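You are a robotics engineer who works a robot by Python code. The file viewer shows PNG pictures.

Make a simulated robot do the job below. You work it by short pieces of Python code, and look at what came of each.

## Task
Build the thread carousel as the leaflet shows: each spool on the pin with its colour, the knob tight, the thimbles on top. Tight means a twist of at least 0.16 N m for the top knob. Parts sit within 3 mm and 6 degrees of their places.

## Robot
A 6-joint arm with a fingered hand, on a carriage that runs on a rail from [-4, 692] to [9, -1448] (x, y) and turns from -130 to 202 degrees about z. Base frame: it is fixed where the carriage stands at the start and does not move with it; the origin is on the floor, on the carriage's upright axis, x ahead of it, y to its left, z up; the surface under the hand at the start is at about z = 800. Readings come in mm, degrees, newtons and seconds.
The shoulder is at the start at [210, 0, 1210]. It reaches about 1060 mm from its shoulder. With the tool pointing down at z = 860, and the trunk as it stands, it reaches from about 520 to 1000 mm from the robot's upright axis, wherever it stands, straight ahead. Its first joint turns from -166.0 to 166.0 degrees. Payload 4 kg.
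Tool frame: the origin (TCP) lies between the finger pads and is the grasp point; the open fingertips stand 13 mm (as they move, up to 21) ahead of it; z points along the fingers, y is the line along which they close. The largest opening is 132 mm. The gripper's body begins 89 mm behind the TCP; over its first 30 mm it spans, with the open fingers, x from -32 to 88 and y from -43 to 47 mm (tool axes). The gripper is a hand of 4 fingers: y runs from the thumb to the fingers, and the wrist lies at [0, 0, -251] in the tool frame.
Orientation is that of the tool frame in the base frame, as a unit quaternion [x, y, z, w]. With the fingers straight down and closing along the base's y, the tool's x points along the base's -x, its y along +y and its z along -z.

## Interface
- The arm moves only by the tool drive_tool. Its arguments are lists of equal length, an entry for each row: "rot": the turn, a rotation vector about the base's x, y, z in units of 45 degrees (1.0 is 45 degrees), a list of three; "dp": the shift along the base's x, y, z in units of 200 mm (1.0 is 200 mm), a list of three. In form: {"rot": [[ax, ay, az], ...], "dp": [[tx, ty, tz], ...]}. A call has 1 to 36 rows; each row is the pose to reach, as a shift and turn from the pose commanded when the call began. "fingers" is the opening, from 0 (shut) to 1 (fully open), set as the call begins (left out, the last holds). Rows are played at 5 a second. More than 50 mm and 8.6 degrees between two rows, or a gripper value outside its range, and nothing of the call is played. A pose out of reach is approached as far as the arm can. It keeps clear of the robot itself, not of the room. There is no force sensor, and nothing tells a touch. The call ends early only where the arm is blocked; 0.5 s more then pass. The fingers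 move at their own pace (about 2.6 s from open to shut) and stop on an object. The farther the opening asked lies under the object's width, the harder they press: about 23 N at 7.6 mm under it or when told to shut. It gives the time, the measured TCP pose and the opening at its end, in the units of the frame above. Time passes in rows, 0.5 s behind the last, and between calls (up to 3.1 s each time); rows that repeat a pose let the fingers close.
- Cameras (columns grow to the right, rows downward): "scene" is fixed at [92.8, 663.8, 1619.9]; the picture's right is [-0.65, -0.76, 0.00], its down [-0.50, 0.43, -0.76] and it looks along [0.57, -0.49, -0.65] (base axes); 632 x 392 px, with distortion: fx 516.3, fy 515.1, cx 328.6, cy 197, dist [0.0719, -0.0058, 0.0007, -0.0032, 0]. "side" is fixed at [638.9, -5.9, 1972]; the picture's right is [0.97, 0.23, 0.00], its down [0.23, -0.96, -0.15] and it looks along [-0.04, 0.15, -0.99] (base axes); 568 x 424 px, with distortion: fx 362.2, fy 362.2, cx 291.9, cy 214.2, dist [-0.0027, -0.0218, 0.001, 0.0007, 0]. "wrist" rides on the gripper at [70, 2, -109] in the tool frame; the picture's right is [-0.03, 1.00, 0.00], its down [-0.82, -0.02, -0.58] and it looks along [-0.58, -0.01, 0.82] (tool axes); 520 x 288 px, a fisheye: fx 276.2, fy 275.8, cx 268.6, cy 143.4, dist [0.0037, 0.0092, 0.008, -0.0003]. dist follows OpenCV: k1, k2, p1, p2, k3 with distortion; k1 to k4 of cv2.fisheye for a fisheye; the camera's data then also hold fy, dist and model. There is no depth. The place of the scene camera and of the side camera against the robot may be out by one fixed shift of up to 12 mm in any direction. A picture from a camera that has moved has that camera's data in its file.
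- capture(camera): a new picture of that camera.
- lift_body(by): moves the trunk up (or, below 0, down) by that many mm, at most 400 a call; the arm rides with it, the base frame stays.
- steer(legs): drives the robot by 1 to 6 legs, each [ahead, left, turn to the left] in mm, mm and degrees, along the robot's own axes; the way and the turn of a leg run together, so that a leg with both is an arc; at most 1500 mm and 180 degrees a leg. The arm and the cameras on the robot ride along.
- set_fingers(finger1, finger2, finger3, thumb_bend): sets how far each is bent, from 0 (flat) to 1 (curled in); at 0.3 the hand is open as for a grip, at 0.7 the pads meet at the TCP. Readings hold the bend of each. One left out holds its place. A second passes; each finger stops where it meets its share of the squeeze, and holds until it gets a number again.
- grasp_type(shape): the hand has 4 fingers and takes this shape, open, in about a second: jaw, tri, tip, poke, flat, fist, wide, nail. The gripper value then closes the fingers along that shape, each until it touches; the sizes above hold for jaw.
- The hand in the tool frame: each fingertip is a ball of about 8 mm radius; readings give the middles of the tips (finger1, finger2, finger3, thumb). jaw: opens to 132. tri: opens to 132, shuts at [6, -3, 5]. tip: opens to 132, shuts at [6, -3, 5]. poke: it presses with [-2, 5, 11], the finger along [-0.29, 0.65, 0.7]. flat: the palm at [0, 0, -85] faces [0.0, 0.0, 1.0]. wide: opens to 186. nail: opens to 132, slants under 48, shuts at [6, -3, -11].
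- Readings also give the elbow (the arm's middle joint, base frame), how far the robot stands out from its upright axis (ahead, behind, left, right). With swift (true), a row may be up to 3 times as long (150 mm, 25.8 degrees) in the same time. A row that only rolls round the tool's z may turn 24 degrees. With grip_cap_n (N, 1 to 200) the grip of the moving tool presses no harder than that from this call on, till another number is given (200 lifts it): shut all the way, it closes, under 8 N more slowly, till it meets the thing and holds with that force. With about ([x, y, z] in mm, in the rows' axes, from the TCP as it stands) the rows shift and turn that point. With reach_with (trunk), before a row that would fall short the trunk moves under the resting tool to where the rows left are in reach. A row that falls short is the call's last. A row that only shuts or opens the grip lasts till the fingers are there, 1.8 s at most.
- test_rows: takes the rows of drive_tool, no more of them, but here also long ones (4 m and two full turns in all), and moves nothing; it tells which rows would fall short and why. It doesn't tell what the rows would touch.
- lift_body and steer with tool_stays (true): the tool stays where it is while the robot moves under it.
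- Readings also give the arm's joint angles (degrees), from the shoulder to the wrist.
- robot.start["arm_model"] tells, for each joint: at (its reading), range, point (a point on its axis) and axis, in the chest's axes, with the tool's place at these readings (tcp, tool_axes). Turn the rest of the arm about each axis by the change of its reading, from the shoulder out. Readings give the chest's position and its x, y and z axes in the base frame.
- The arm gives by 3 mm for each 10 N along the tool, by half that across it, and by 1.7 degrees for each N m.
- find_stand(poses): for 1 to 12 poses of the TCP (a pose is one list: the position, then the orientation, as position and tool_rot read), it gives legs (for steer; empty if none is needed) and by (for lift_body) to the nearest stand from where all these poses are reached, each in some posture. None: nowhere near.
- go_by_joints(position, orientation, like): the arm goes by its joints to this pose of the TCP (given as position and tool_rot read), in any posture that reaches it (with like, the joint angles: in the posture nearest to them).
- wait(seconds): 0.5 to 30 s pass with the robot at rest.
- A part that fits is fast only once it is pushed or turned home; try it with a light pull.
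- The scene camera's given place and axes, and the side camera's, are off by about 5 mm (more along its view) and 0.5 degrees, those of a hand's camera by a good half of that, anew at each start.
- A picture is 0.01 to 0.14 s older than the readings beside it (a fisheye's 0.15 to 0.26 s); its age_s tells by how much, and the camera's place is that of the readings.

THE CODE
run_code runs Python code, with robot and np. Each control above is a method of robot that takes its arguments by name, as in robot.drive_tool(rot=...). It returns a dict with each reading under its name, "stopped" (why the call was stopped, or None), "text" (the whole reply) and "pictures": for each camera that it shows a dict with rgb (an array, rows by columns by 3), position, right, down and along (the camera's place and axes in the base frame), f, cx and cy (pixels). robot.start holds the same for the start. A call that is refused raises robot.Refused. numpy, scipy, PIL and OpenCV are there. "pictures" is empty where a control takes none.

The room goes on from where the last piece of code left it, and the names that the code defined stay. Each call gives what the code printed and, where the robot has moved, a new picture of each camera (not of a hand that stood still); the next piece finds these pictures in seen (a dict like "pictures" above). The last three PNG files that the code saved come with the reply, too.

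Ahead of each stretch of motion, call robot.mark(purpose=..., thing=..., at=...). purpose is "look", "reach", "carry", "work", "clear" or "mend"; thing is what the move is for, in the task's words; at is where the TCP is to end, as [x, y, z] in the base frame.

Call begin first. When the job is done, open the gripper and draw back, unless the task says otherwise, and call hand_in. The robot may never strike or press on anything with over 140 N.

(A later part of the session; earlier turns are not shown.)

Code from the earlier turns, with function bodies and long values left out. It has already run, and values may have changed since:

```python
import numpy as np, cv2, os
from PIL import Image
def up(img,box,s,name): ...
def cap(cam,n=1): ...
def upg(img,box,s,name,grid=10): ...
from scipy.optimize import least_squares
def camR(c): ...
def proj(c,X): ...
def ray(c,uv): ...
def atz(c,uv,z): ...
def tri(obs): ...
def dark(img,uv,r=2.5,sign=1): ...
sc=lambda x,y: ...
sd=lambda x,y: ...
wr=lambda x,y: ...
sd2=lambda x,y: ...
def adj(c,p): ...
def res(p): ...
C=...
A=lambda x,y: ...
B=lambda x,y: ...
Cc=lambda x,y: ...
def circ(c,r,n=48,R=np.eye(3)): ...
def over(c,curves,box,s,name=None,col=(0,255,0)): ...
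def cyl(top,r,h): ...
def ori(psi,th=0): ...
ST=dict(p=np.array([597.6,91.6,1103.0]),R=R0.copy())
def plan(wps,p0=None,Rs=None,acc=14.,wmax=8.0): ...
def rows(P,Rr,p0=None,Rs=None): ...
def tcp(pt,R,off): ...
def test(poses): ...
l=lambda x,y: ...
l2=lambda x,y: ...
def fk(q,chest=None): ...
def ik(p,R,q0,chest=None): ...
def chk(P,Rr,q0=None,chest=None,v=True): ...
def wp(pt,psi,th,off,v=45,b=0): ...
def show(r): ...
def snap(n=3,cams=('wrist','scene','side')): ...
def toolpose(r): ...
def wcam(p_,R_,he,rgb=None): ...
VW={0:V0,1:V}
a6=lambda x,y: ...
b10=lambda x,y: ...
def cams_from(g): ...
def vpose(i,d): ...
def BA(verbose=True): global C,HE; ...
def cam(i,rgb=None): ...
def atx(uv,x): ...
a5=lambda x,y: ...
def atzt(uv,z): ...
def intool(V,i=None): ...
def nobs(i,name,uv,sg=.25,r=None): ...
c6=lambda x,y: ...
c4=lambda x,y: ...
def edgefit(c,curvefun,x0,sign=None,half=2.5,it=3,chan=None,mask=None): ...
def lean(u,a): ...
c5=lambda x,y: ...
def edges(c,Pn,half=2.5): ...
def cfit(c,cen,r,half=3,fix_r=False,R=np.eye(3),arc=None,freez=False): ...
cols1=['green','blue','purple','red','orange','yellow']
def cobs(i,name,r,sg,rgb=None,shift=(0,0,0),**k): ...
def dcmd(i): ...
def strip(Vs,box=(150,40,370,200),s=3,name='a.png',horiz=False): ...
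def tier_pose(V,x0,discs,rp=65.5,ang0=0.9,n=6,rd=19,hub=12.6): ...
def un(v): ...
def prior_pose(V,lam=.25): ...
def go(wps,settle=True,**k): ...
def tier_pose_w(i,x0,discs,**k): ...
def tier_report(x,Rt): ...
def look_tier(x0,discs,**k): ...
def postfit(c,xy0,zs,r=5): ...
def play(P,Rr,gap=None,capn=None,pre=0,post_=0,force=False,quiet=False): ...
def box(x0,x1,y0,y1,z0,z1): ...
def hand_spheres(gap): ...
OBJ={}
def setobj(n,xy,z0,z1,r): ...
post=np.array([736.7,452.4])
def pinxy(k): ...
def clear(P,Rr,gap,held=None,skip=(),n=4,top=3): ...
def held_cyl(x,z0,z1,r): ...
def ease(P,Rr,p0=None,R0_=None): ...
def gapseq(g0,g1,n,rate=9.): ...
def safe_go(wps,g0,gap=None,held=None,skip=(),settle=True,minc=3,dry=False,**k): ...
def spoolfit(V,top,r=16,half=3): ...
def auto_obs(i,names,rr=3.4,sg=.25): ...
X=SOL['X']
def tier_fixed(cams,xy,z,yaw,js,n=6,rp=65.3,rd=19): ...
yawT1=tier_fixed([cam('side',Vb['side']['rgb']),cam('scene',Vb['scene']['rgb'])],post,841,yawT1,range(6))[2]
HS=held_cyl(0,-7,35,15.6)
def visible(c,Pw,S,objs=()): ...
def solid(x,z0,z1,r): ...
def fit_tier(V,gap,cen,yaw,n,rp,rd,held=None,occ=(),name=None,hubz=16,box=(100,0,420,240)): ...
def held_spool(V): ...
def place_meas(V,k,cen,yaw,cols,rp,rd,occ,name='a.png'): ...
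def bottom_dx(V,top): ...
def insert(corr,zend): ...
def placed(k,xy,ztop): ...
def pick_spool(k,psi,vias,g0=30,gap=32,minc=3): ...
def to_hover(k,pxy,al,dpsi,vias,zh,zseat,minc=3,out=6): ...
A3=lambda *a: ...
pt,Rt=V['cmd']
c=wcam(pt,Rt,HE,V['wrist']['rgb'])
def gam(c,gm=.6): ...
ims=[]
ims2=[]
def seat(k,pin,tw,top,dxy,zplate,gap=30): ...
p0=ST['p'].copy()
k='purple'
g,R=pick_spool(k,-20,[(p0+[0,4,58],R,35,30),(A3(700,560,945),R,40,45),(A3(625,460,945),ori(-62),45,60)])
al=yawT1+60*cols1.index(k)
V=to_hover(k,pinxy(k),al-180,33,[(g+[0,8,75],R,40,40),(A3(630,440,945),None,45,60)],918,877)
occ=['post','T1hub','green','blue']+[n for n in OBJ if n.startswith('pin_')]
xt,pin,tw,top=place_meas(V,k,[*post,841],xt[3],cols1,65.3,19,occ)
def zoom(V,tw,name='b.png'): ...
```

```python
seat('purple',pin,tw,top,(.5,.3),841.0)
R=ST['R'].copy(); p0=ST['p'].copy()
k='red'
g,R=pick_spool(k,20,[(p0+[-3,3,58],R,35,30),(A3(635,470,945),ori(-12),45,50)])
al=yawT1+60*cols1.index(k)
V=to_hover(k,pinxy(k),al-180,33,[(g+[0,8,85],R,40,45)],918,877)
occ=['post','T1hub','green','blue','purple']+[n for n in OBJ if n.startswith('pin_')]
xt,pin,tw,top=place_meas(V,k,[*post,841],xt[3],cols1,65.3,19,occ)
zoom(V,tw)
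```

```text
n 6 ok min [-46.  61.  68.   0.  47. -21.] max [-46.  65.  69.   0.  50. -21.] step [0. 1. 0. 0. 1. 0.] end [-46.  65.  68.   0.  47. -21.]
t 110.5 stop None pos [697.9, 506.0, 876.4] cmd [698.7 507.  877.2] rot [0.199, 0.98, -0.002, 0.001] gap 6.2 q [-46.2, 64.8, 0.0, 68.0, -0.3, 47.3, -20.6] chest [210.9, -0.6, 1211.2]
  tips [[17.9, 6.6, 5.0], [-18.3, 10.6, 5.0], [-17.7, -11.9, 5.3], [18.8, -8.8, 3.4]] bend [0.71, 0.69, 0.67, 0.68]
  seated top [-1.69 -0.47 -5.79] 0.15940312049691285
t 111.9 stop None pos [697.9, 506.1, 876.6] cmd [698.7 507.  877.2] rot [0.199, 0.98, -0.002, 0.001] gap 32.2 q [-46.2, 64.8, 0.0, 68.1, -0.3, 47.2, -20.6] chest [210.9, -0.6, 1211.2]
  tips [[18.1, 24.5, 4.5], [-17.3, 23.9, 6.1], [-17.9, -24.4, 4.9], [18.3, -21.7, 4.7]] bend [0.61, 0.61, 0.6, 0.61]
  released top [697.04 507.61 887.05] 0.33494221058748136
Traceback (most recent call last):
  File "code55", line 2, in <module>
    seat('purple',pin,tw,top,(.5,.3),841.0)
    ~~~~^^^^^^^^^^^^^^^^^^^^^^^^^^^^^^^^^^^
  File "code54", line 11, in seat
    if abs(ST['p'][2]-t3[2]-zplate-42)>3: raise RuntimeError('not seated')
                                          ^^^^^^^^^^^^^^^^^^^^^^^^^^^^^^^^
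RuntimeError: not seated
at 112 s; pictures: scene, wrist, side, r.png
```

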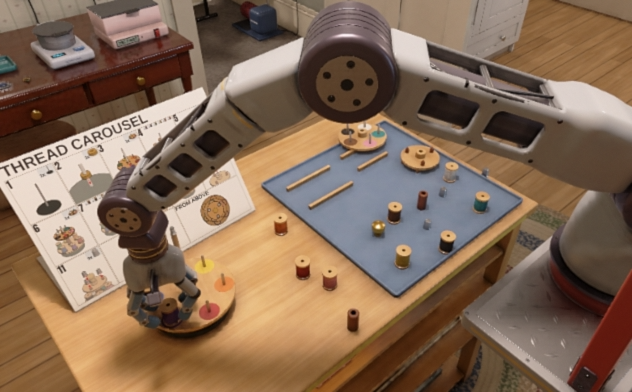

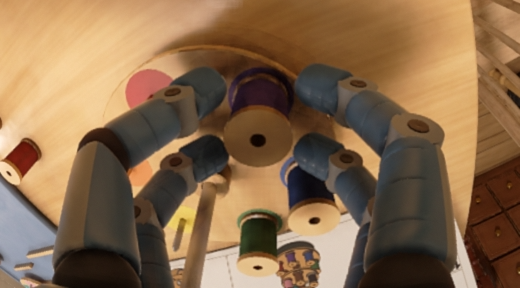

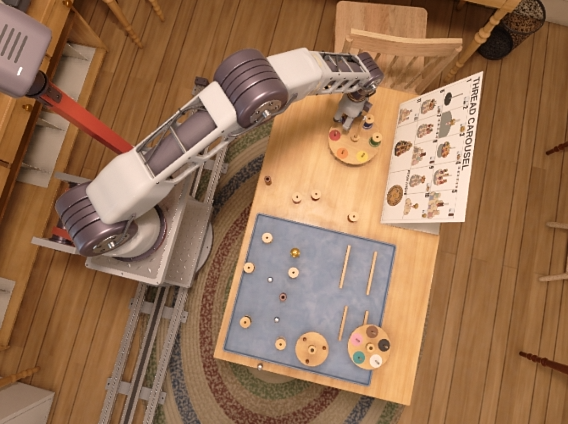

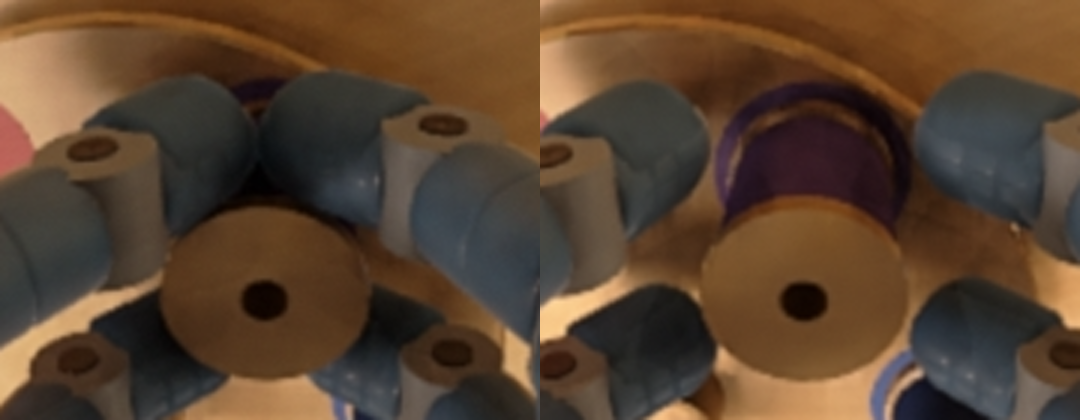

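```python
print(held_spool({'wrist':cap('wrist',6)})[:2], cfit(dict(wcam(np.zeros(3),np.eye(3),HE),rgb=cap('wrist',4)['rgb']),[-1.6,-.5,-5.8],15.55,half=2,freez=True))
placed('purple',pin[:2],883)
def seat(k,pin,tw,top,dxy,zplate,gap=30):
    corr=(pin-tw)[:2]-(ST['R']@[dxy[0],dxy[1],0])[:2]
    insert(corr,zplate+42.2+top[2])
    def ft(V): 
        a=cfit(dict(wcam(np.zeros(3),np.eye(3),HE),rgb=V['wrist']['rgb']),top,15.55,half=3,freez=True); return a[0],a[2]
    V=snap(2,('wrist',)); t2,e=ft(V); print('  seated top',t2,e)
    if t2[2]<top[2]-3.5 or e>.35: strip([V],box=(130,20,390,200),s=4); raise RuntimeError('spool pushed up')
    robot.mark(purpose='clear',thing=k+' spool',at=[*ST['p'][:2].round().tolist(),round(ST['p'][2]+50)])
    play([ST['p']],[ST['R']],gap=gap,capn=200,quiet=True)
    V2=snap(2,('wrist',)); t3,e=ft(V2); print('  released top',ST['p']+ST['R']@t3,e)
    strip([V,V2],box=(170,40,350,180),s=3,horiz=True,name='r.png')
    placed(k,pin[:2],zplate+42)
R=ST['R'].copy(); p0=ST['p'].copy()
k='red'
g,R=pick_spool(k,20,[(p0+[-3,3,58],R,35,30),(A3(635,470,945),ori(-12),45,50)])
al=yawT1+60*cols1.index(k)
V=to_hover(k,pinxy(k),al-180,33,[(g+[0,8,85],R,40,45)],918,877)
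occ=['post','T1hub','green','blue','purple']+[n for n in OBJ if n.startswith('pin_')]
xt,pin,tw,top=place_meas(V,k,[*post,841],xt[3],cols1,65.3,19,occ)
def zoom(V,tw,name='b.png'):
    pt,Rt=V['cmd']; c=wcam(pt,Rt,HE,V['wrist']['rgb']); cv=[circ(tw+Rt@[0,0,41.5],15.55),circ(tw,15.55)]
    a=over(gam(c),cv,(240,58,280,86),16); L=[a]
    for n in('scene','side'):
        u=proj(V[n],tw-[0,0,20])[0].round().astype(int); L.append(over(gam(V[n],.7),cv,(u[0]-20,u[1]-22,u[0]+20,u[1]+23),10)[:448])
    Image.fromarray(np.hstack(L)).save(name)
zoom(V,tw)
```

```text
(array([  2.86,   0.18, -11.21]), np.float64(0.32756549125208667)) (array([-2.  , -0.61, -5.56]), 15.55, np.float64(0.12196578768066096), np.float64(0.9690721649484536))
clear [(2.8, 'purple', 1.0), (16.0, 'blue', 0.0), (19.2, 'post', 0.0)]
Traceback (most recent call last):
  File "code56", line 18, in <module>
    g,R=pick_spool(k,20,[(p0+[-3,3,58],R,35,30),(A3(635,470,945),ori(-12),45,50)])
        ~~~~~~~~~~^^^^^^^^^^^^^^^^^^^^^^^^^^^^^^^^^^^^^^^^^^^^^^^^^^^^^^^^^^^^^^^^
  File "code52", line 7, in pick_spool
    safe_go(vias+[(g+[0,0,55],R,45,35),(g,R,20,0)],g0,gap=gap,skip=(k,),settle=False,minc=minc)
    ~~~~~~~^^^^^^^^^^^^^^^^^^^^^^^^^^^^^^^^^^^^^^^^^^^^^^^^^^^^^^^^^^^^^^^^^^^^^^^^^^^^^^^^^^^^
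  File "code46", line 13, in safe_go
    if cl[0][0]<minc: raise RuntimeError('too close')
                      ^^^^^^^^^^^^^^^^^^^^^^^^^^^^^^^
RuntimeError: too close
at 112 s; pictures: none, as the robot has not moved
```

```python
k='red'
g,R=pick_spool(k,20,[(p0+[1,-.5,60],R,35,30),(A3(635,470,945),ori(-12),45,50)],minc=2.5)
al=yawT1+60*cols1.index(k)
V=to_hover(k,pinxy(k),al-180,33,[(g+[0,8,85],R,40,45)],918,877)
occ=['post','T1hub','green','blue','purple']+[n for n in OBJ if n.startswith('pin_')]
xt,pin,tw,top=place_meas(V,k,[*post,841],xt[3],cols1,65.3,19,occ)
def zoom(V,tw,name='b.png'):
    pt,Rt=V['cmd']; c=wcam(pt,Rt,HE,V['wrist']['rgb']); cv=[circ(tw+Rt@[0,0,41.5],15.55),circ(tw,15.55)]
    a=over(gam(c),cv,(240,58,280,86),16); L=[a]
    for n in('scene','side'):
        u=proj(V[n],tw-[0,0,20])[0].round().astype(int); L.append(over(gam(V[n],.7),cv,(u[0]-20,u[1]-22,u[0]+20,u[1]+23),10)[:448])
    Image.fromarray(np.hstack(L)).save(name)
zoom(V,tw)
```

```text
clear [(3.4, 'purple', 0.0), (16.0, 'blue', 0.8), (18.7, 'post', 1.8)]
n 13 ok min [-47.  46.  68.   0.  17. -81.] max [-29.  64. 112.   0.  49. -21.] step [ 4.  5. 11.  0.  5. 10.] end [-29.  53. 111.   0.  17. -81.]
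t 115.0 stop None pos [655.3, 243.5, 835.4] cmd [655.6 242.8 836. ] rot [-0.173, 0.985, 0.001, 0.001] gap 34.5 q [-28.6, 52.6, 0.0, 110.8, -0.3, 16.4, -81.1] chest [211.0, -0.6, 1211.2]
  tips [[18.1, 24.5, 4.5], [-17.3, 23.9, 6.1], [-17.9, -24.4, 4.9], [19.9, -24.0, 4.8]] bend [0.6, 0.6, 0.6, 0.59]
t 116.8 stop None pos [656.1, 243.5, 837.1] cmd [655.6 242.8 836. ] rot [-0.172, 0.985, 0.0, 0.002] gap 0.0 q [-28.7, 52.5, 0.0, 110.9, -0.3, 16.4, -81.0] chest [210.9, -0.6, 1211.2]
  tips [[18.2, 10.5, 6.8], [-18.0, 8.3, 5.8], [-17.3, -8.2, 6.3], [19.6, -8.9, 5.4]] bend [0.68, 0.7, 0.7, 0.7]
  held [ 0.64  0.42 -4.78] 0.1291479835317107
Traceback (most recent call last):
  File "code57", line 3, in <module>
    g,R=pick_spool(k,20,[(p0+[1,-.5,60],R,35,30),(A3(635,470,945),ori(-12),45,50)],minc=2.5)
        ~~~~~~~~~~^^^^^^^^^^^^^^^^^^^^^^^^^^^^^^^^^^^^^^^^^^^^^^^^^^^^^^^^^^^^^^^^^^^^^^^^^^
  File "code52", line 10, in pick_spool
    if e>.3 or np.abs(top[:2]).max()>2.5 or not(2<ST['r']['finger_gap']<16): raise RuntimeError('check grip')
                                                                             ^^^^^^^^^^^^^^^^^^^^^^^^^^^^^^^^
RuntimeError: check grip
at 117 s; pictures: scene, wrist, side
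```

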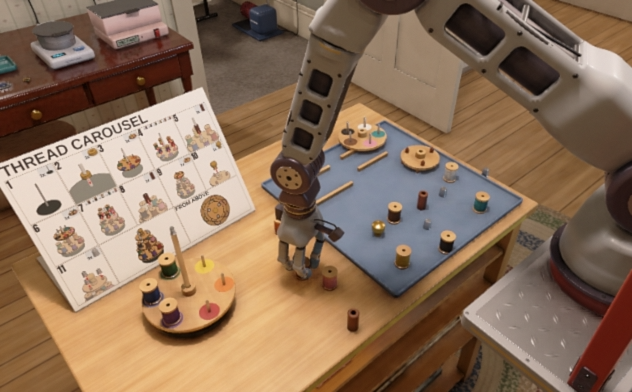

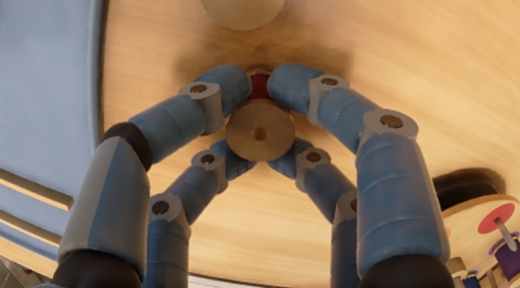

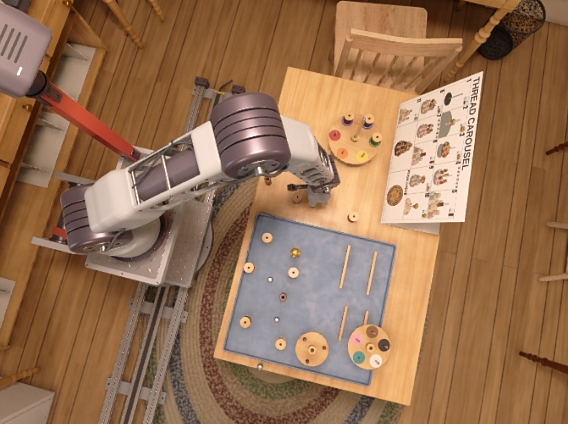

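```python
g=ST['p'].copy(); R=ST['R'].copy()
robot.mark(purpose='carry',thing='red spool',at=[*pinxy(k).round().tolist(),877])
go([(g+[0,0,14],R,10,0)],settle=False)
V=snap(2,('wrist',)); top,e,_=held_spool(V); print(top,e)
assert e<.3 and abs(top[2]+5)<2.5
al=yawT1+60*cols1.index(k)
V=to_hover(k,pinxy(k),al-180,33,[(g+[0,8,85],R,40,45)],918,877)
occ=['post','T1hub','green','blue','purple']+[n for n in OBJ if n.startswith('pin_')]
xt,pin,tw,top=place_meas(V,k,[*post,841],xt[3],cols1,65.3,19,occ)
def zoom(V,tw,name='b.png'):
    pt,Rt=V['cmd']; c=wcam(pt,Rt,HE,V['wrist']['rgb']); cv=[circ(tw+Rt@[0,0,41.5],15.55),circ(tw,15.55)]
    a=over(gam(c),cv,(240,58,280,86),16); L=[a]
    for n in('scene','side'):
        u=proj(V[n],tw-[0,0,20])[0].round().astype(int); L.append(over(gam(V[n],.7),cv,(u[0]-20,u[1]-22,u[0]+20,u[1]+23),10)[:448])
    Image.fromarray(np.hstack(L)).save(name)
zoom(V,tw)
```

```text
n 2 ok min [-29.  51. 111.   0.  17. -81.] max [-29.  52. 111.   0.  18. -81.] step [0. 1. 0. 0. 1. 0.] end [-29.  51. 111.   0.  18. -81.]
t 117.6 stop None pos [655.9, 243.3, 849.5] cmd [655.6 242.8 850. ] rot [-0.172, 0.985, 0.0, 0.002] gap 0.0 q [-28.6, 50.9, 0.0, 111.5, -0.2, 17.5, -81.1] chest [211.0, -0.6, 1211.2]
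  tips [[17.9, 7.6, 4.5], [-18.5, 4.4, 5.1], [-18.0, -5.9, 5.0], [18.3, -4.7, 5.1]] bend [0.7, 0.72, 0.71, 0.7]
[ 0.6   0.38 -5.27] 0.12267877532515493
clear [(13.6, 'pin_red', 13.0), (19.4, 'pink', 0.0), (20.2, 'post', 13.0)]
n 13 ok min [-44.  43.  85.   0.  19. -83.] max [-29.  54. 112.   0.  42. -80.] step [2. 3. 4. 0. 4. 1.] end [-44.  54.  85.   0.  41. -83.]
t 120.6 stop None pos [671.1, 447.2, 918.2] cmd [671.5 448.2 918. ] rot [-0.317, 0.949, 0.001, -0.002] gap 0.0 q [-44.1, 54.0, 0.0, 85.1, 0.3, 41.0, -83.0] chest [210.9, -0.6, 1211.2]
  tips [[17.9, 7.6, 4.5], [-18.5, 4.4, 5.1], [-18.1, -4.1, 4.6], [18.3, -4.7, 5.1]] bend [0.7, 0.72, 0.71, 0.7]
  tier [737.65 451.45 838.87   3.75  -1.87   0.02] pts [ 0 31  0 29 44  0] res 0.13
  spool top (tool) [ 0.48  0.45 -5.22] 0.16  pin [672.49 447.18 838.87]  corr [ 1.61 -1.08]
at 121 s; pictures: scene, wrist, side, a.png, b.png
```

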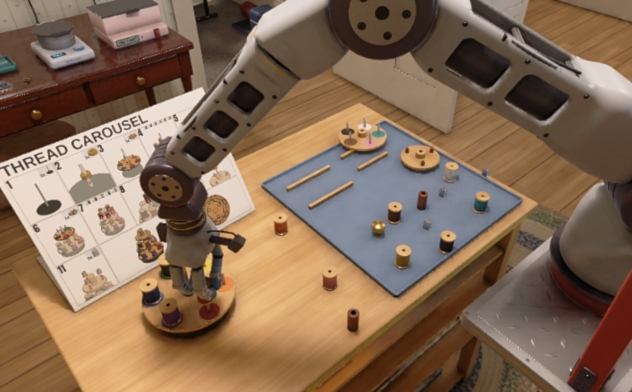

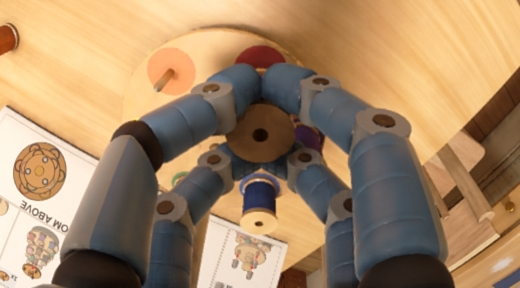

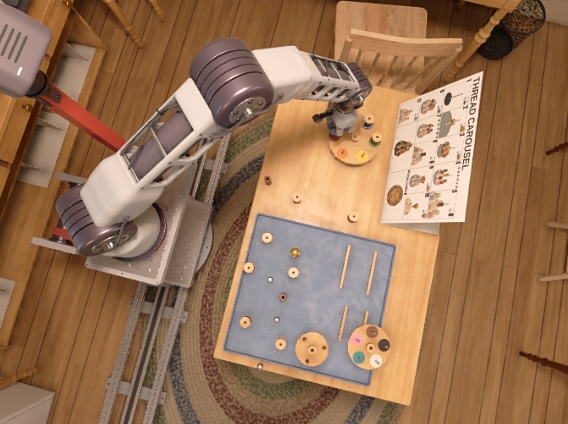

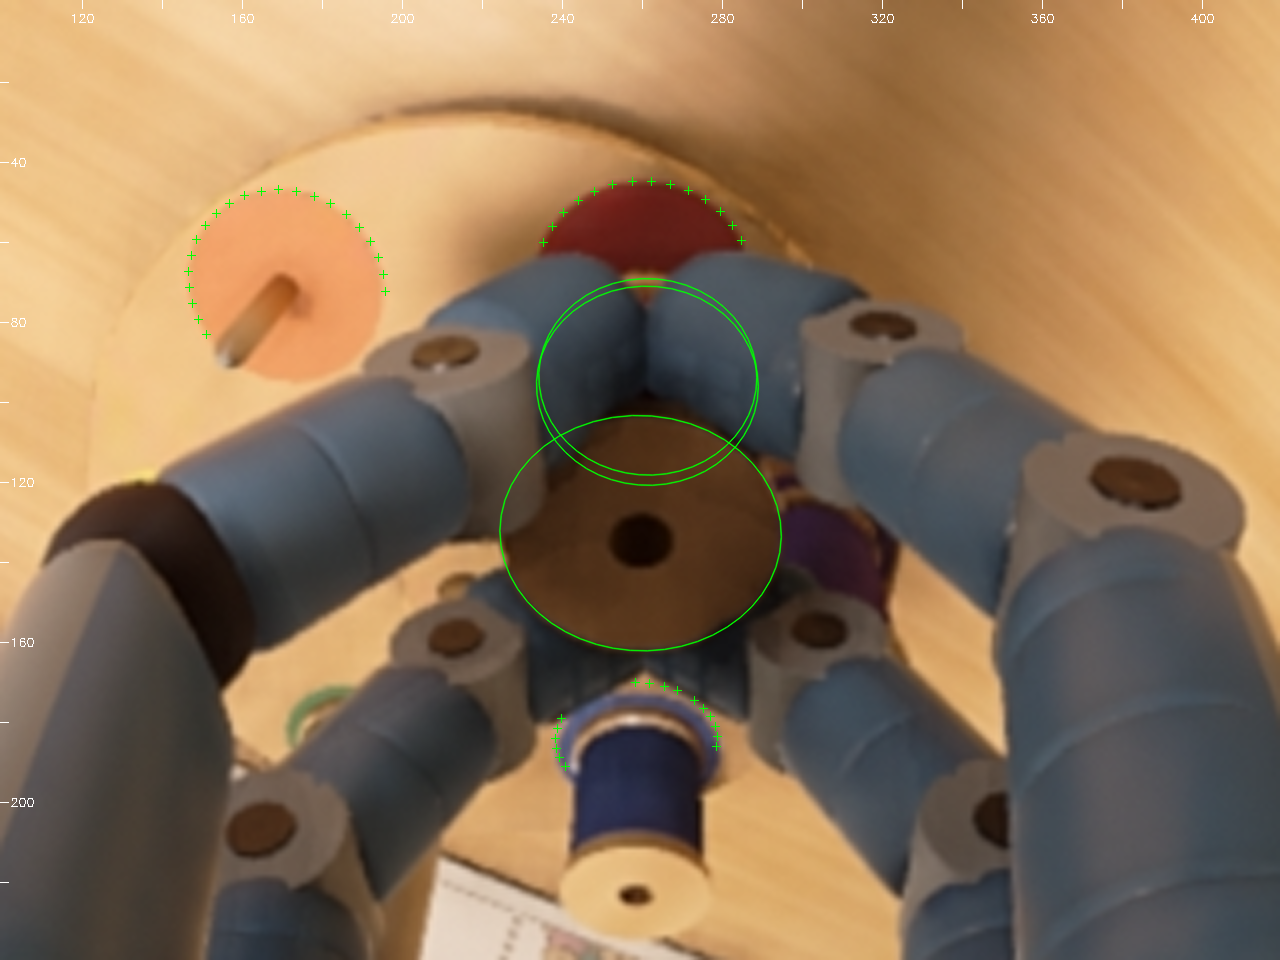

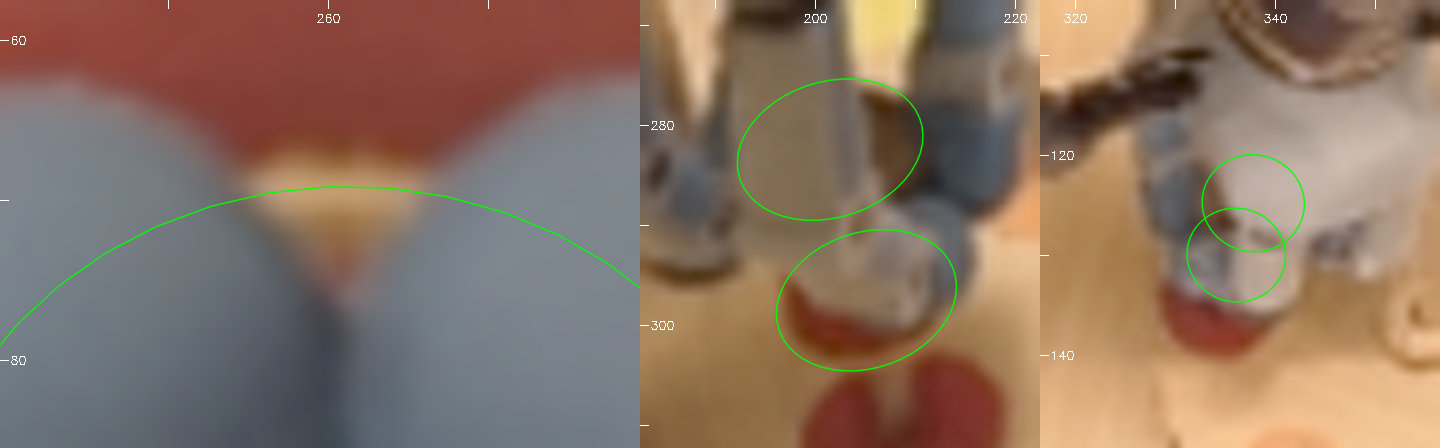

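```python
def fit_tier(V,gap,cen,yaw,n,rp,rd,held=None,occ=(),sz=1.0):
    pt,Rt=V['cmd']; c=wcam(pt,Rt,HE,V['wrist']['rgb']); S=hand_spheres(gap)[:72]; S[:,3]+=1.0
    if gap<8: S=np.vstack([S,hand_spheres(-8)[:72]+[0,0,0,1.5]])
    if held is not None: S=np.vstack([S,held])
    S=np.c_[pt+S[:,:3]@Rt.T,S[:,3]]; objs=[OBJ[k] for k in occ]
    def curves(x): return np.array([circ(x[:3]+[rp*np.cos(np.radians(x[3]+360/n*j)),rp*np.sin(np.radians(x[3]+360/n*j)),0],rd,72) for j in range(n)])
    x=np.r_[cen,yaw]; x0=x.copy()
    for h in(5,3,2,1.8):
        cu=curves(x); E=[edges(c,u,h) for u in cu]; ok=np.array([e[2]&visible(c,u,S,objs) for e,u in zip(E,cu)]); tg=np.array([e[0] for e in E])[ok]; N=np.array([e[1] for e in E])[ok]
        s=least_squares(lambda y:np.r_[((proj(c,curves(y)[ok])-tg)*N).sum(1),np.tile((y[:3]-x0[:3])/[3,3,sz]*.08,20)],x,loss='cauchy',f_scale=.35); x=s.x
    print('  tier',x,'pts',ok.sum(1),'res',np.median(np.abs(s.fun[:-60])).round(2))
    return x,c,[u[None] for u in curves(x)[ok][::2]]
xt,pin,tw,top=place_meas(V,k,[*post,840.5],3.8,cols1,65.3,19,occ)
```

```text
tier [737.22 451.59 841.32   3.98] pts [ 0 13  0 27 42  0] res 0.1
  spool top (tool) [ 0.48  0.45 -5.22] 0.16  pin [672.08 447.07 841.32]  corr [ 1.19 -1.2 ]
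at 121 s; pictures: a.png
```

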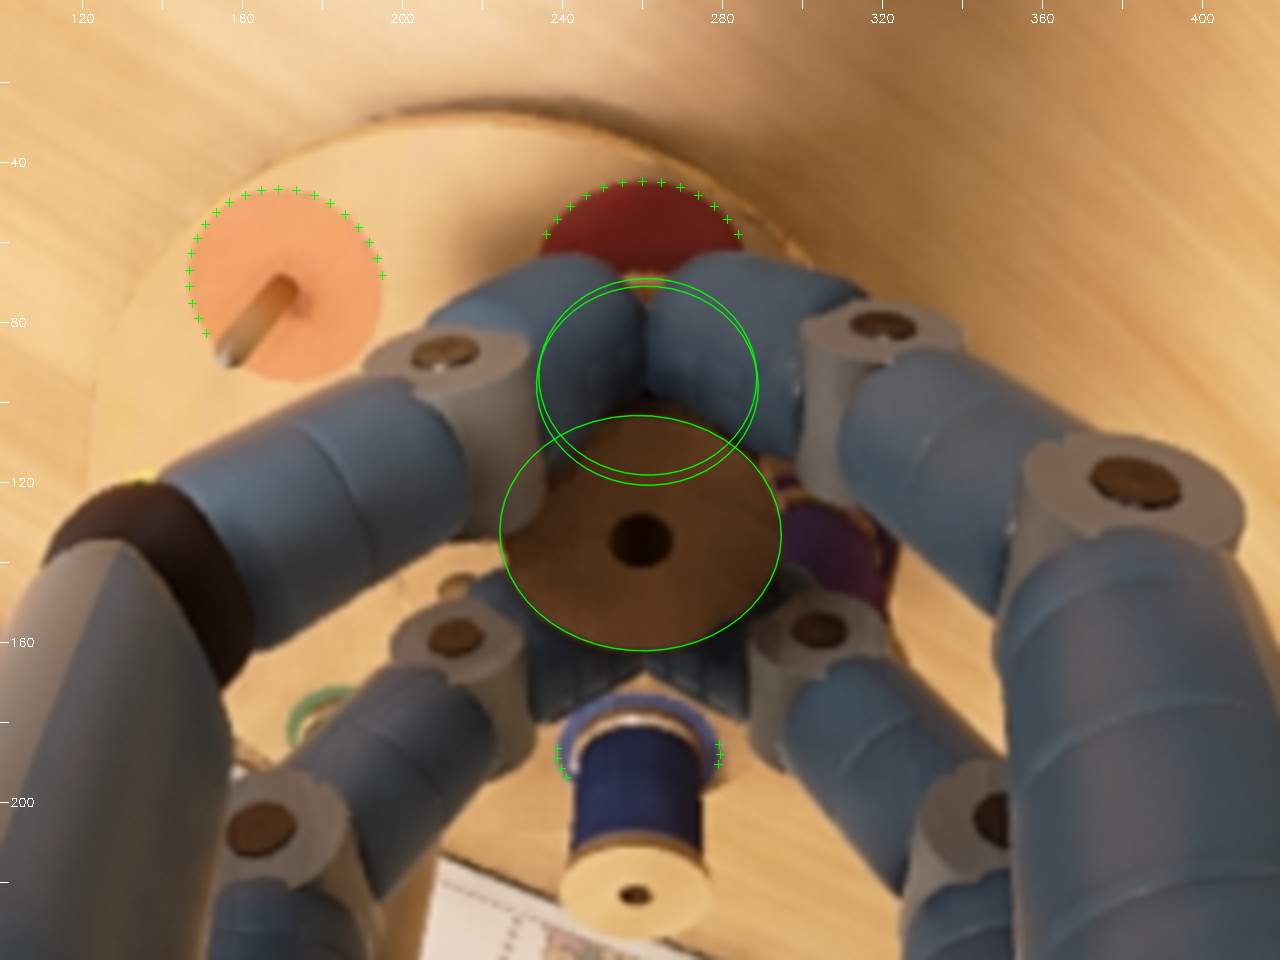

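```python
def pick_spool(k,psi,vias,g0=30,gap=32,minc=2.5):
    R=ori(psi); g=X[k]-[0,0,5.6]
    robot.mark(purpose='reach',thing=k+' spool',at=g.round().tolist())
    safe_go(vias+[(g+[0,0,55],R,45,35),(g,R,20,0)],g0,gap=gap,skip=(k,),settle=False,minc=minc)
    play([g],[R],gap=0,capn=4,quiet=True)
    V=snap(2,('wrist',)); a=cfit(dict(wcam(np.zeros(3),np.eye(3),HE),rgb=V['wrist']['rgb']),[-.3,0,-5.5],15.55,half=3.5,freez=True); top,e=a[0],a[2]; print('  held',top,e)
    if e>.35 or np.abs(top[:2]).max()>3: raise RuntimeError('check grip')
    return g,R
seat('red',pin,tw,top,(1.0,0),841.0)
R=ST['R'].copy(); p0=ST['p'].copy()
k='orange'
g,R=pick_spool(k,75,[(p0+[0,0,60],R,35,30),(A3(660,370,945),ori(42),45,45)])
al=yawT1+60*cols1.index(k)
V=to_hover(k,pinxy(k),al-180,33,[(g+[-5,8,85],R,40,45)],918,877)
occ=['post','T1hub','green','blue','purple','red']+[n for n in OBJ if n.startswith('pin_')]
xt,pin,tw,top=place_meas(V,k,[*post,840.7],xt[3],cols1,65.3,19,occ)
zoom(V,tw)
```

```text
n 6 ok min [-44.  54.  84.   0.  38. -83.] max [-44.  58.  85.   0.  41. -83.] step [0. 1. 0. 0. 1. 0.] end [-44.  58.  84.   0.  38. -83.]
t 122.3 stop None pos [672.8, 447.0, 876.7] cmd [673.5 447.6 878. ] rot [-0.317, 0.949, 0.001, -0.002] gap 0.0 q [-43.9, 58.0, 0.0, 84.0, 0.3, 38.1, -83.2] chest [210.9, -0.6, 1211.2]
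  tips [[17.9, 7.6, 4.5], [-18.5, 4.4, 5.1], [-18.1, -4.1, 4.6], [18.3, -4.7, 5.1]] bend [0.7, 0.72, 0.71, 0.7]
  seated top [ 0.61  0.41 -5.42] 0.1715962083929177
t 123.3 stop None pos [672.8, 447.0, 876.8] cmd [673.5 447.6 878. ] rot [-0.317, 0.949, 0.001, -0.002] gap 32.4 q [-43.9, 58.0, 0.0, 84.0, 0.3, 38.1, -83.2] chest [210.9, -0.6, 1211.2]
  tips [[17.6, 23.8, 4.5], [-18.4, 24.2, 4.5], [-18.0, -24.3, 4.5], [17.7, -24.1, 5.7]] bend [0.61, 0.61, 0.61, 0.6]
  released top [672.39 447.52 883.04] 0.18654610285236384
clear [(2.9, 'red', 1.0), (13.0, 'purple', 0.0), (16.1, 'post', 0.0)]
n 13 ok min [ -44.   46.   84.    0.   30. -146.] max [-19.  60.  99.   0.  41. -83.] step [ 4.  4.  7.  0.  4. 11.] end [ -19.   60.   90.    0.   30. -146.]
t 126.3 stop None pos [786.9, 200.0, 835.1] cmd [787.4 200.8 836. ] rot [-0.609, 0.793, 0.0, 0.0] gap 33.9 q [-19.2, 59.5, 0.0, 90.1, -0.1, 30.3, -145.7] chest [210.9, -0.6, 1211.2]
  tips [[17.6, 23.8, 4.5], [-18.4, 24.2, 4.5], [-18.0, -24.3, 4.5], [17.7, -24.1, 5.7]] bend [0.6, 0.6, 0.6, 0.6]
t 127.9 stop None pos [786.8, 200.1, 835.6] cmd [787.4 200.8 836. ] rot [-0.609, 0.793, 0.0, 0.0] gap 3.0 q [-19.2, 59.4, 0.0, 90.2, -0.1, 30.3, -145.7] chest [210.9, -0.6, 1211.2]
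  tips [[18.1, 10.1, 4.6], [-17.7, 14.5, 5.1], [-17.5, -10.4, 4.3], [18.9, -8.0, 5.2]] bend [0.69, 0.66, 0.69, 0.7]
  held [-0.86  1.47 -4.91] 0.11889043346142242
clear [(13.6, 'pin_orange', 13.0), (20.2, 'post', 13.0), (31.3, 'red', 13.0)]
n 13 ok min [ -38.   50.   87.    0.   31. -148.] max [ -19.   58.   93.    0.   41. -145.] step [3. 4. 1. 0. 2. 1.] end [ -38.   53.   87.    0.   40. -148.]
t 130.7 stop None pos [707.0, 394.9, 917.9] cmd [707.8 393.9 918. ] rot [0.747, -0.665, -0.003, 0.001] gap 1.6 q [-38.3, 53.2, 0.0, 86.9, 0.4, 40.1, -148.7] chest [210.9, -0.6, 1211.2]
  tips [[18.0, 8.1, 5.8], [-17.5, 10.7, 4.3], [-18.4, -7.7, 4.7], [18.8, -6.7, 4.6]] bend [0.7, 0.69, 0.7, 0.7]
  tier [737.15 453.08 838.69   4.64] pts [ 0  0 10  0 28 43] res 0.11
  spool top (tool) [-0.53  0.83 -5.57] 0.17  pin [709.18 394.07 838.69]  corr [ 2.3  -0.21]
at 131 s; pictures: scene, wrist, side, r.png, a.png, b.png
```

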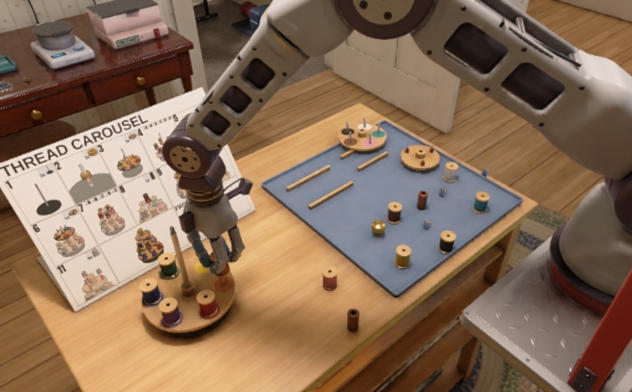

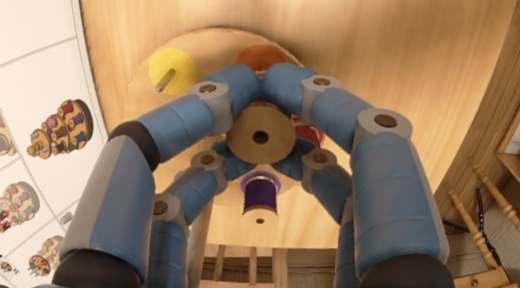

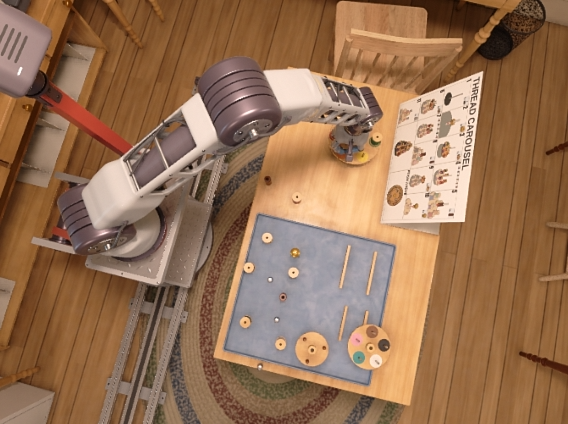

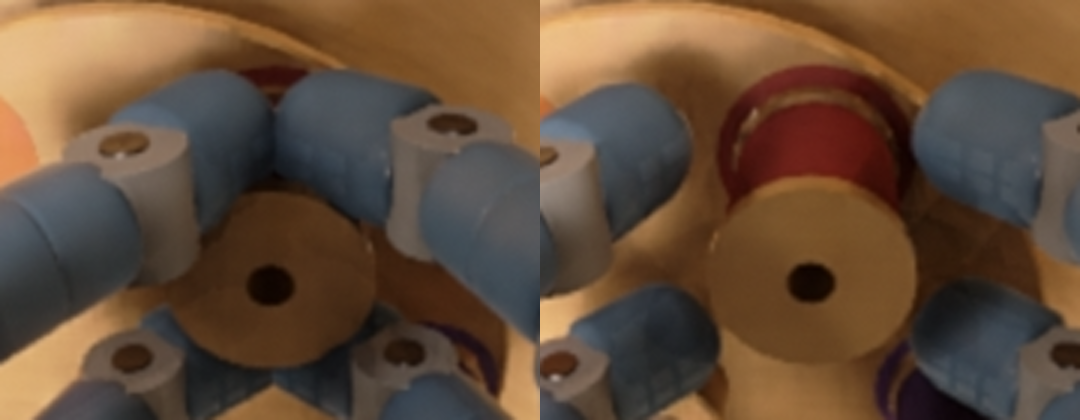

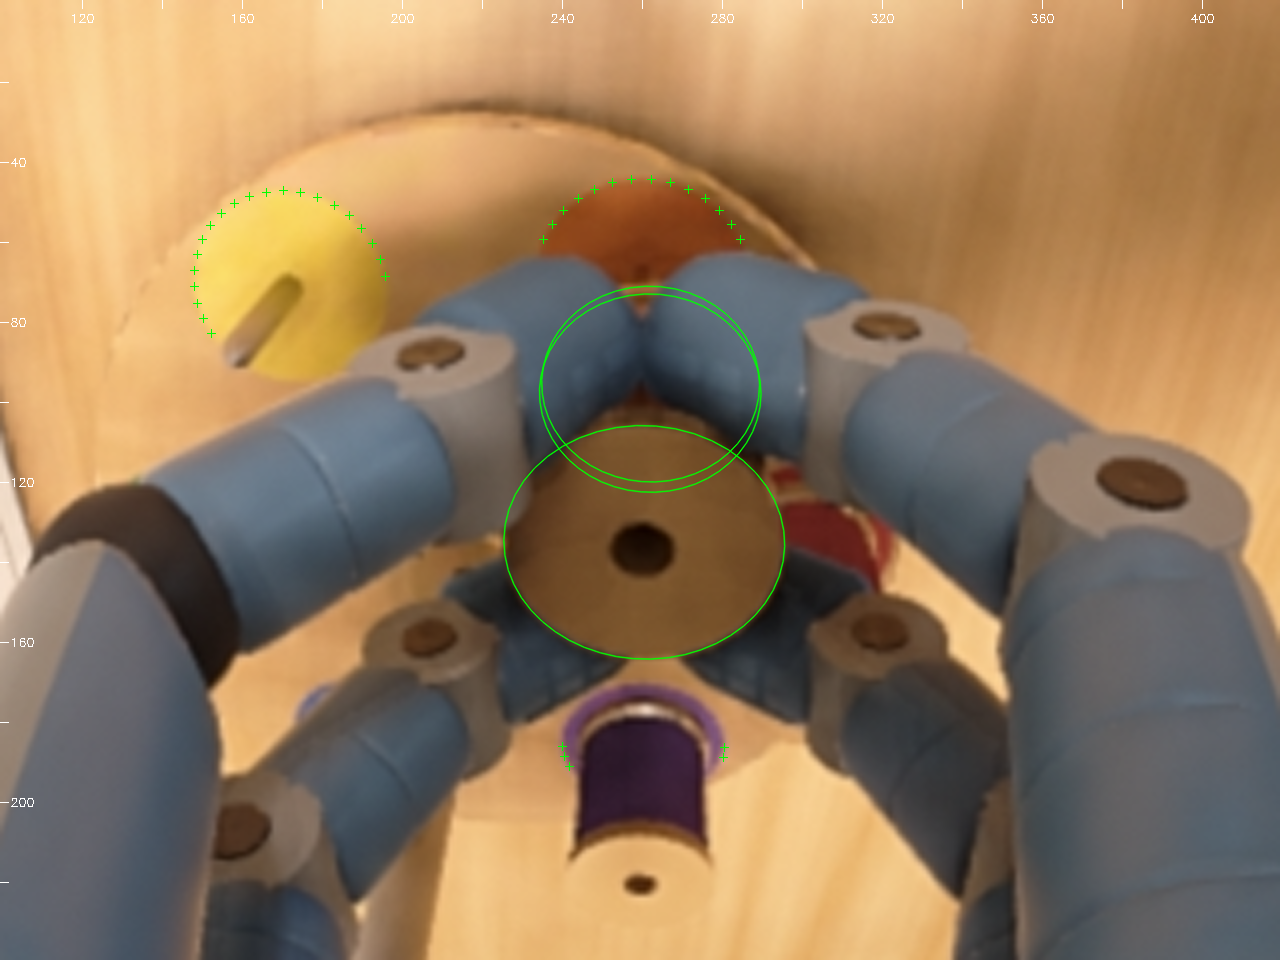

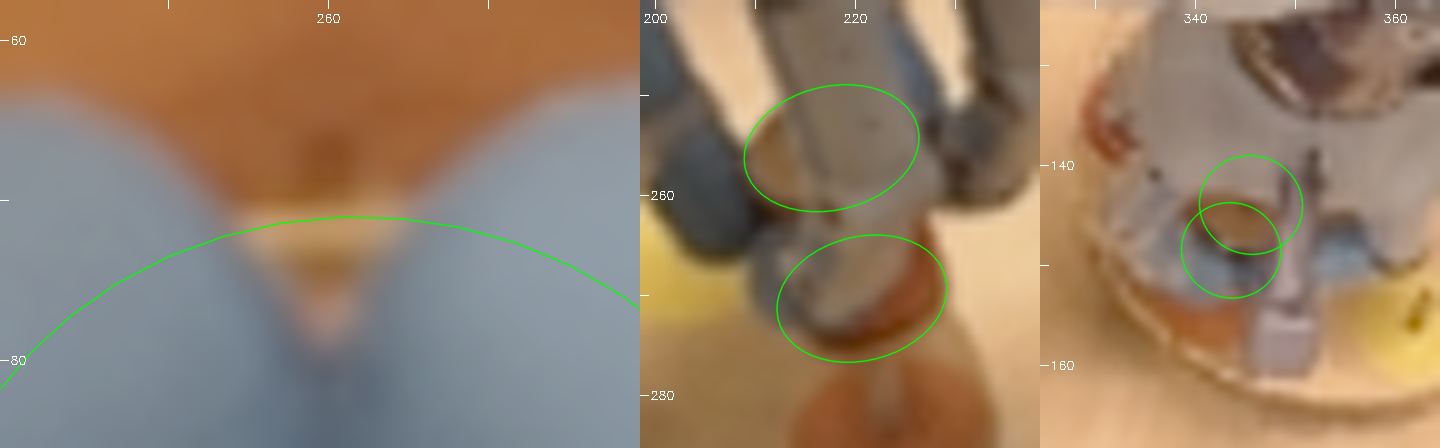

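```python
seat('orange',pin,tw,top,(.4,-.6),840.8)
R=ST['R'].copy(); p0=ST['p'].copy()
k='yellow'
g,R=pick_spool(k,70,[(p0+[0,0,60],R,35,30),(A3(670,320,945),ori(90),45,45)])
yawT1=4.3; al=yawT1+60*cols1.index(k)
V=to_hover(k,pinxy(k),al-180,-30,[(g+[8,8,80],R,40,45),(A3(750,320,948),None,45,50)],918,877)
occ=['post','T1hub','green','blue','purple','red','orange']+[n for n in OBJ if n.startswith('pin_')]
xt,pin,tw,top=place_meas(V,k,[*post,840.7],xt[3],cols1,65.3,19,occ)
zoom(V,tw)
```

```text
n 6 ok min [ -38.   54.   86.    0.   37. -148.] max [ -38.   57.   87.    0.   40. -148.] step [0. 1. 0. 0. 1. 0.] end [ -38.   57.   86.    0.   37. -148.]
t 132.3 stop None pos [709.4, 394.3, 877.2] cmd [709.4 394.  877.4] rot [0.746, -0.666, -0.003, 0.0] gap 1.6 q [-38.2, 57.4, 0.0, 85.6, 0.5, 37.1, -148.8] chest [210.9, -0.6, 1211.2]
  tips [[18.0, 8.1, 5.8], [-17.5, 10.7, 4.3], [-18.4, -7.7, 4.7], [18.8, -6.7, 4.6]] bend [0.7, 0.69, 0.7, 0.7]
  seated top [-0.62  0.84 -5.46] 0.16328335753880835
t 133.3 stop None pos [709.5, 394.3, 877.3] cmd [709.4 394.  877.4] rot [0.746, -0.666, -0.003, 0.0] gap 30.5 q [-38.2, 57.4, 0.0, 85.7, 0.5, 37.1, -148.8] chest [210.9, -0.6, 1211.2]
  tips [[18.3, 22.7, 5.6], [-17.6, 24.9, 5.1], [-18.0, -22.9, 4.3], [17.7, -22.9, 4.7]] bend [0.61, 0.61, 0.61, 0.61]
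  released top [708.19 393.83 883.35] 0.18108128077676988
clear [(3.8, 'orange', 0.0), (14.0, 'red', 0.2), (17.4, 'post', 0.0)]
n 15 ok min [ -38.   37.   86.   -0.   -6. -148.] max [ -12.   56.  141.    1.   40. -144.] step [4. 4. 8. 1. 5. 2.] end [ -12.   47.  139.   -0.   -6. -148.]
t 136.8 stop None pos [538.6, 69.0, 841.5] cmd [539.5  70.2 841.5] rot [-0.574, 0.819, 0.0, 0.0] gap 32.1 q [-12.0, 47.0, 0.0, 139.3, -0.4, -6.3, -147.6] chest [210.9, -0.6, 1211.2]
  tips [[18.2, 24.6, 4.5], [-17.6, 24.9, 5.1], [-17.8, -23.7, 3.6], [18.0, -24.3, 5.1]] bend [0.6, 0.6, 0.6, 0.61]
t 138.3 stop None pos [538.8, 70.2, 841.7] cmd [539.5  70.2 841.5] rot [-0.574, 0.819, 0.001, 0.001] gap 0.0 q [-12.0, 46.9, 0.0, 139.4, -0.4, -6.3, -147.7] chest [210.9, -0.6, 1211.2]
  tips [[18.2, 10.6, 6.5], [-18.2, 10.0, 6.9], [-19.0, -8.0, 7.6], [18.2, -6.4, 6.8]] bend [0.68, 0.68, 0.69, 0.7]
  held [ 0.04  1.35 -5.71] 0.16078766089720523
clear [(13.1, 'pin_yellow', 16.0), (21.2, 'post', 16.0), (31.1, 'green', 16.0)]
n 16 ok min [ -35.   34.   73.   -0.   -5. -153.] max [ -12.   59.  140.    0.   49. -146.] step [3. 5. 8. 0. 6. 2.] end [ -35.   59.   73.    0.   48. -149.]
t 142.1 stop None pos [772.8, 397.4, 916.9] cmd [773.5 398.5 918. ] rot [0.734, -0.679, 0.0, 0.002] gap 0.0 q [-35.2, 59.2, 0.0, 73.1, 0.0, 47.8, -149.3] chest [210.9, -0.6, 1211.2]
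  tips [[17.7, 8.8, 5.5], [-18.2, 8.9, 5.3], [-18.3, -6.2, 6.1], [19.3, -4.5, 6.3]] bend [0.69, 0.7, 0.71, 0.7]
  tier [736.75 453.22 842.11   3.72] pts [ 0 15  0  0 29 26] res 0.24
  spool top (tool) [ 0.71  1.09 -7.03] 0.2  pin [773.01 398.91 842.11]  corr [0.54 1.24]
at 142 s; pictures: scene, wrist, side, r.png, a.png, b.png
```

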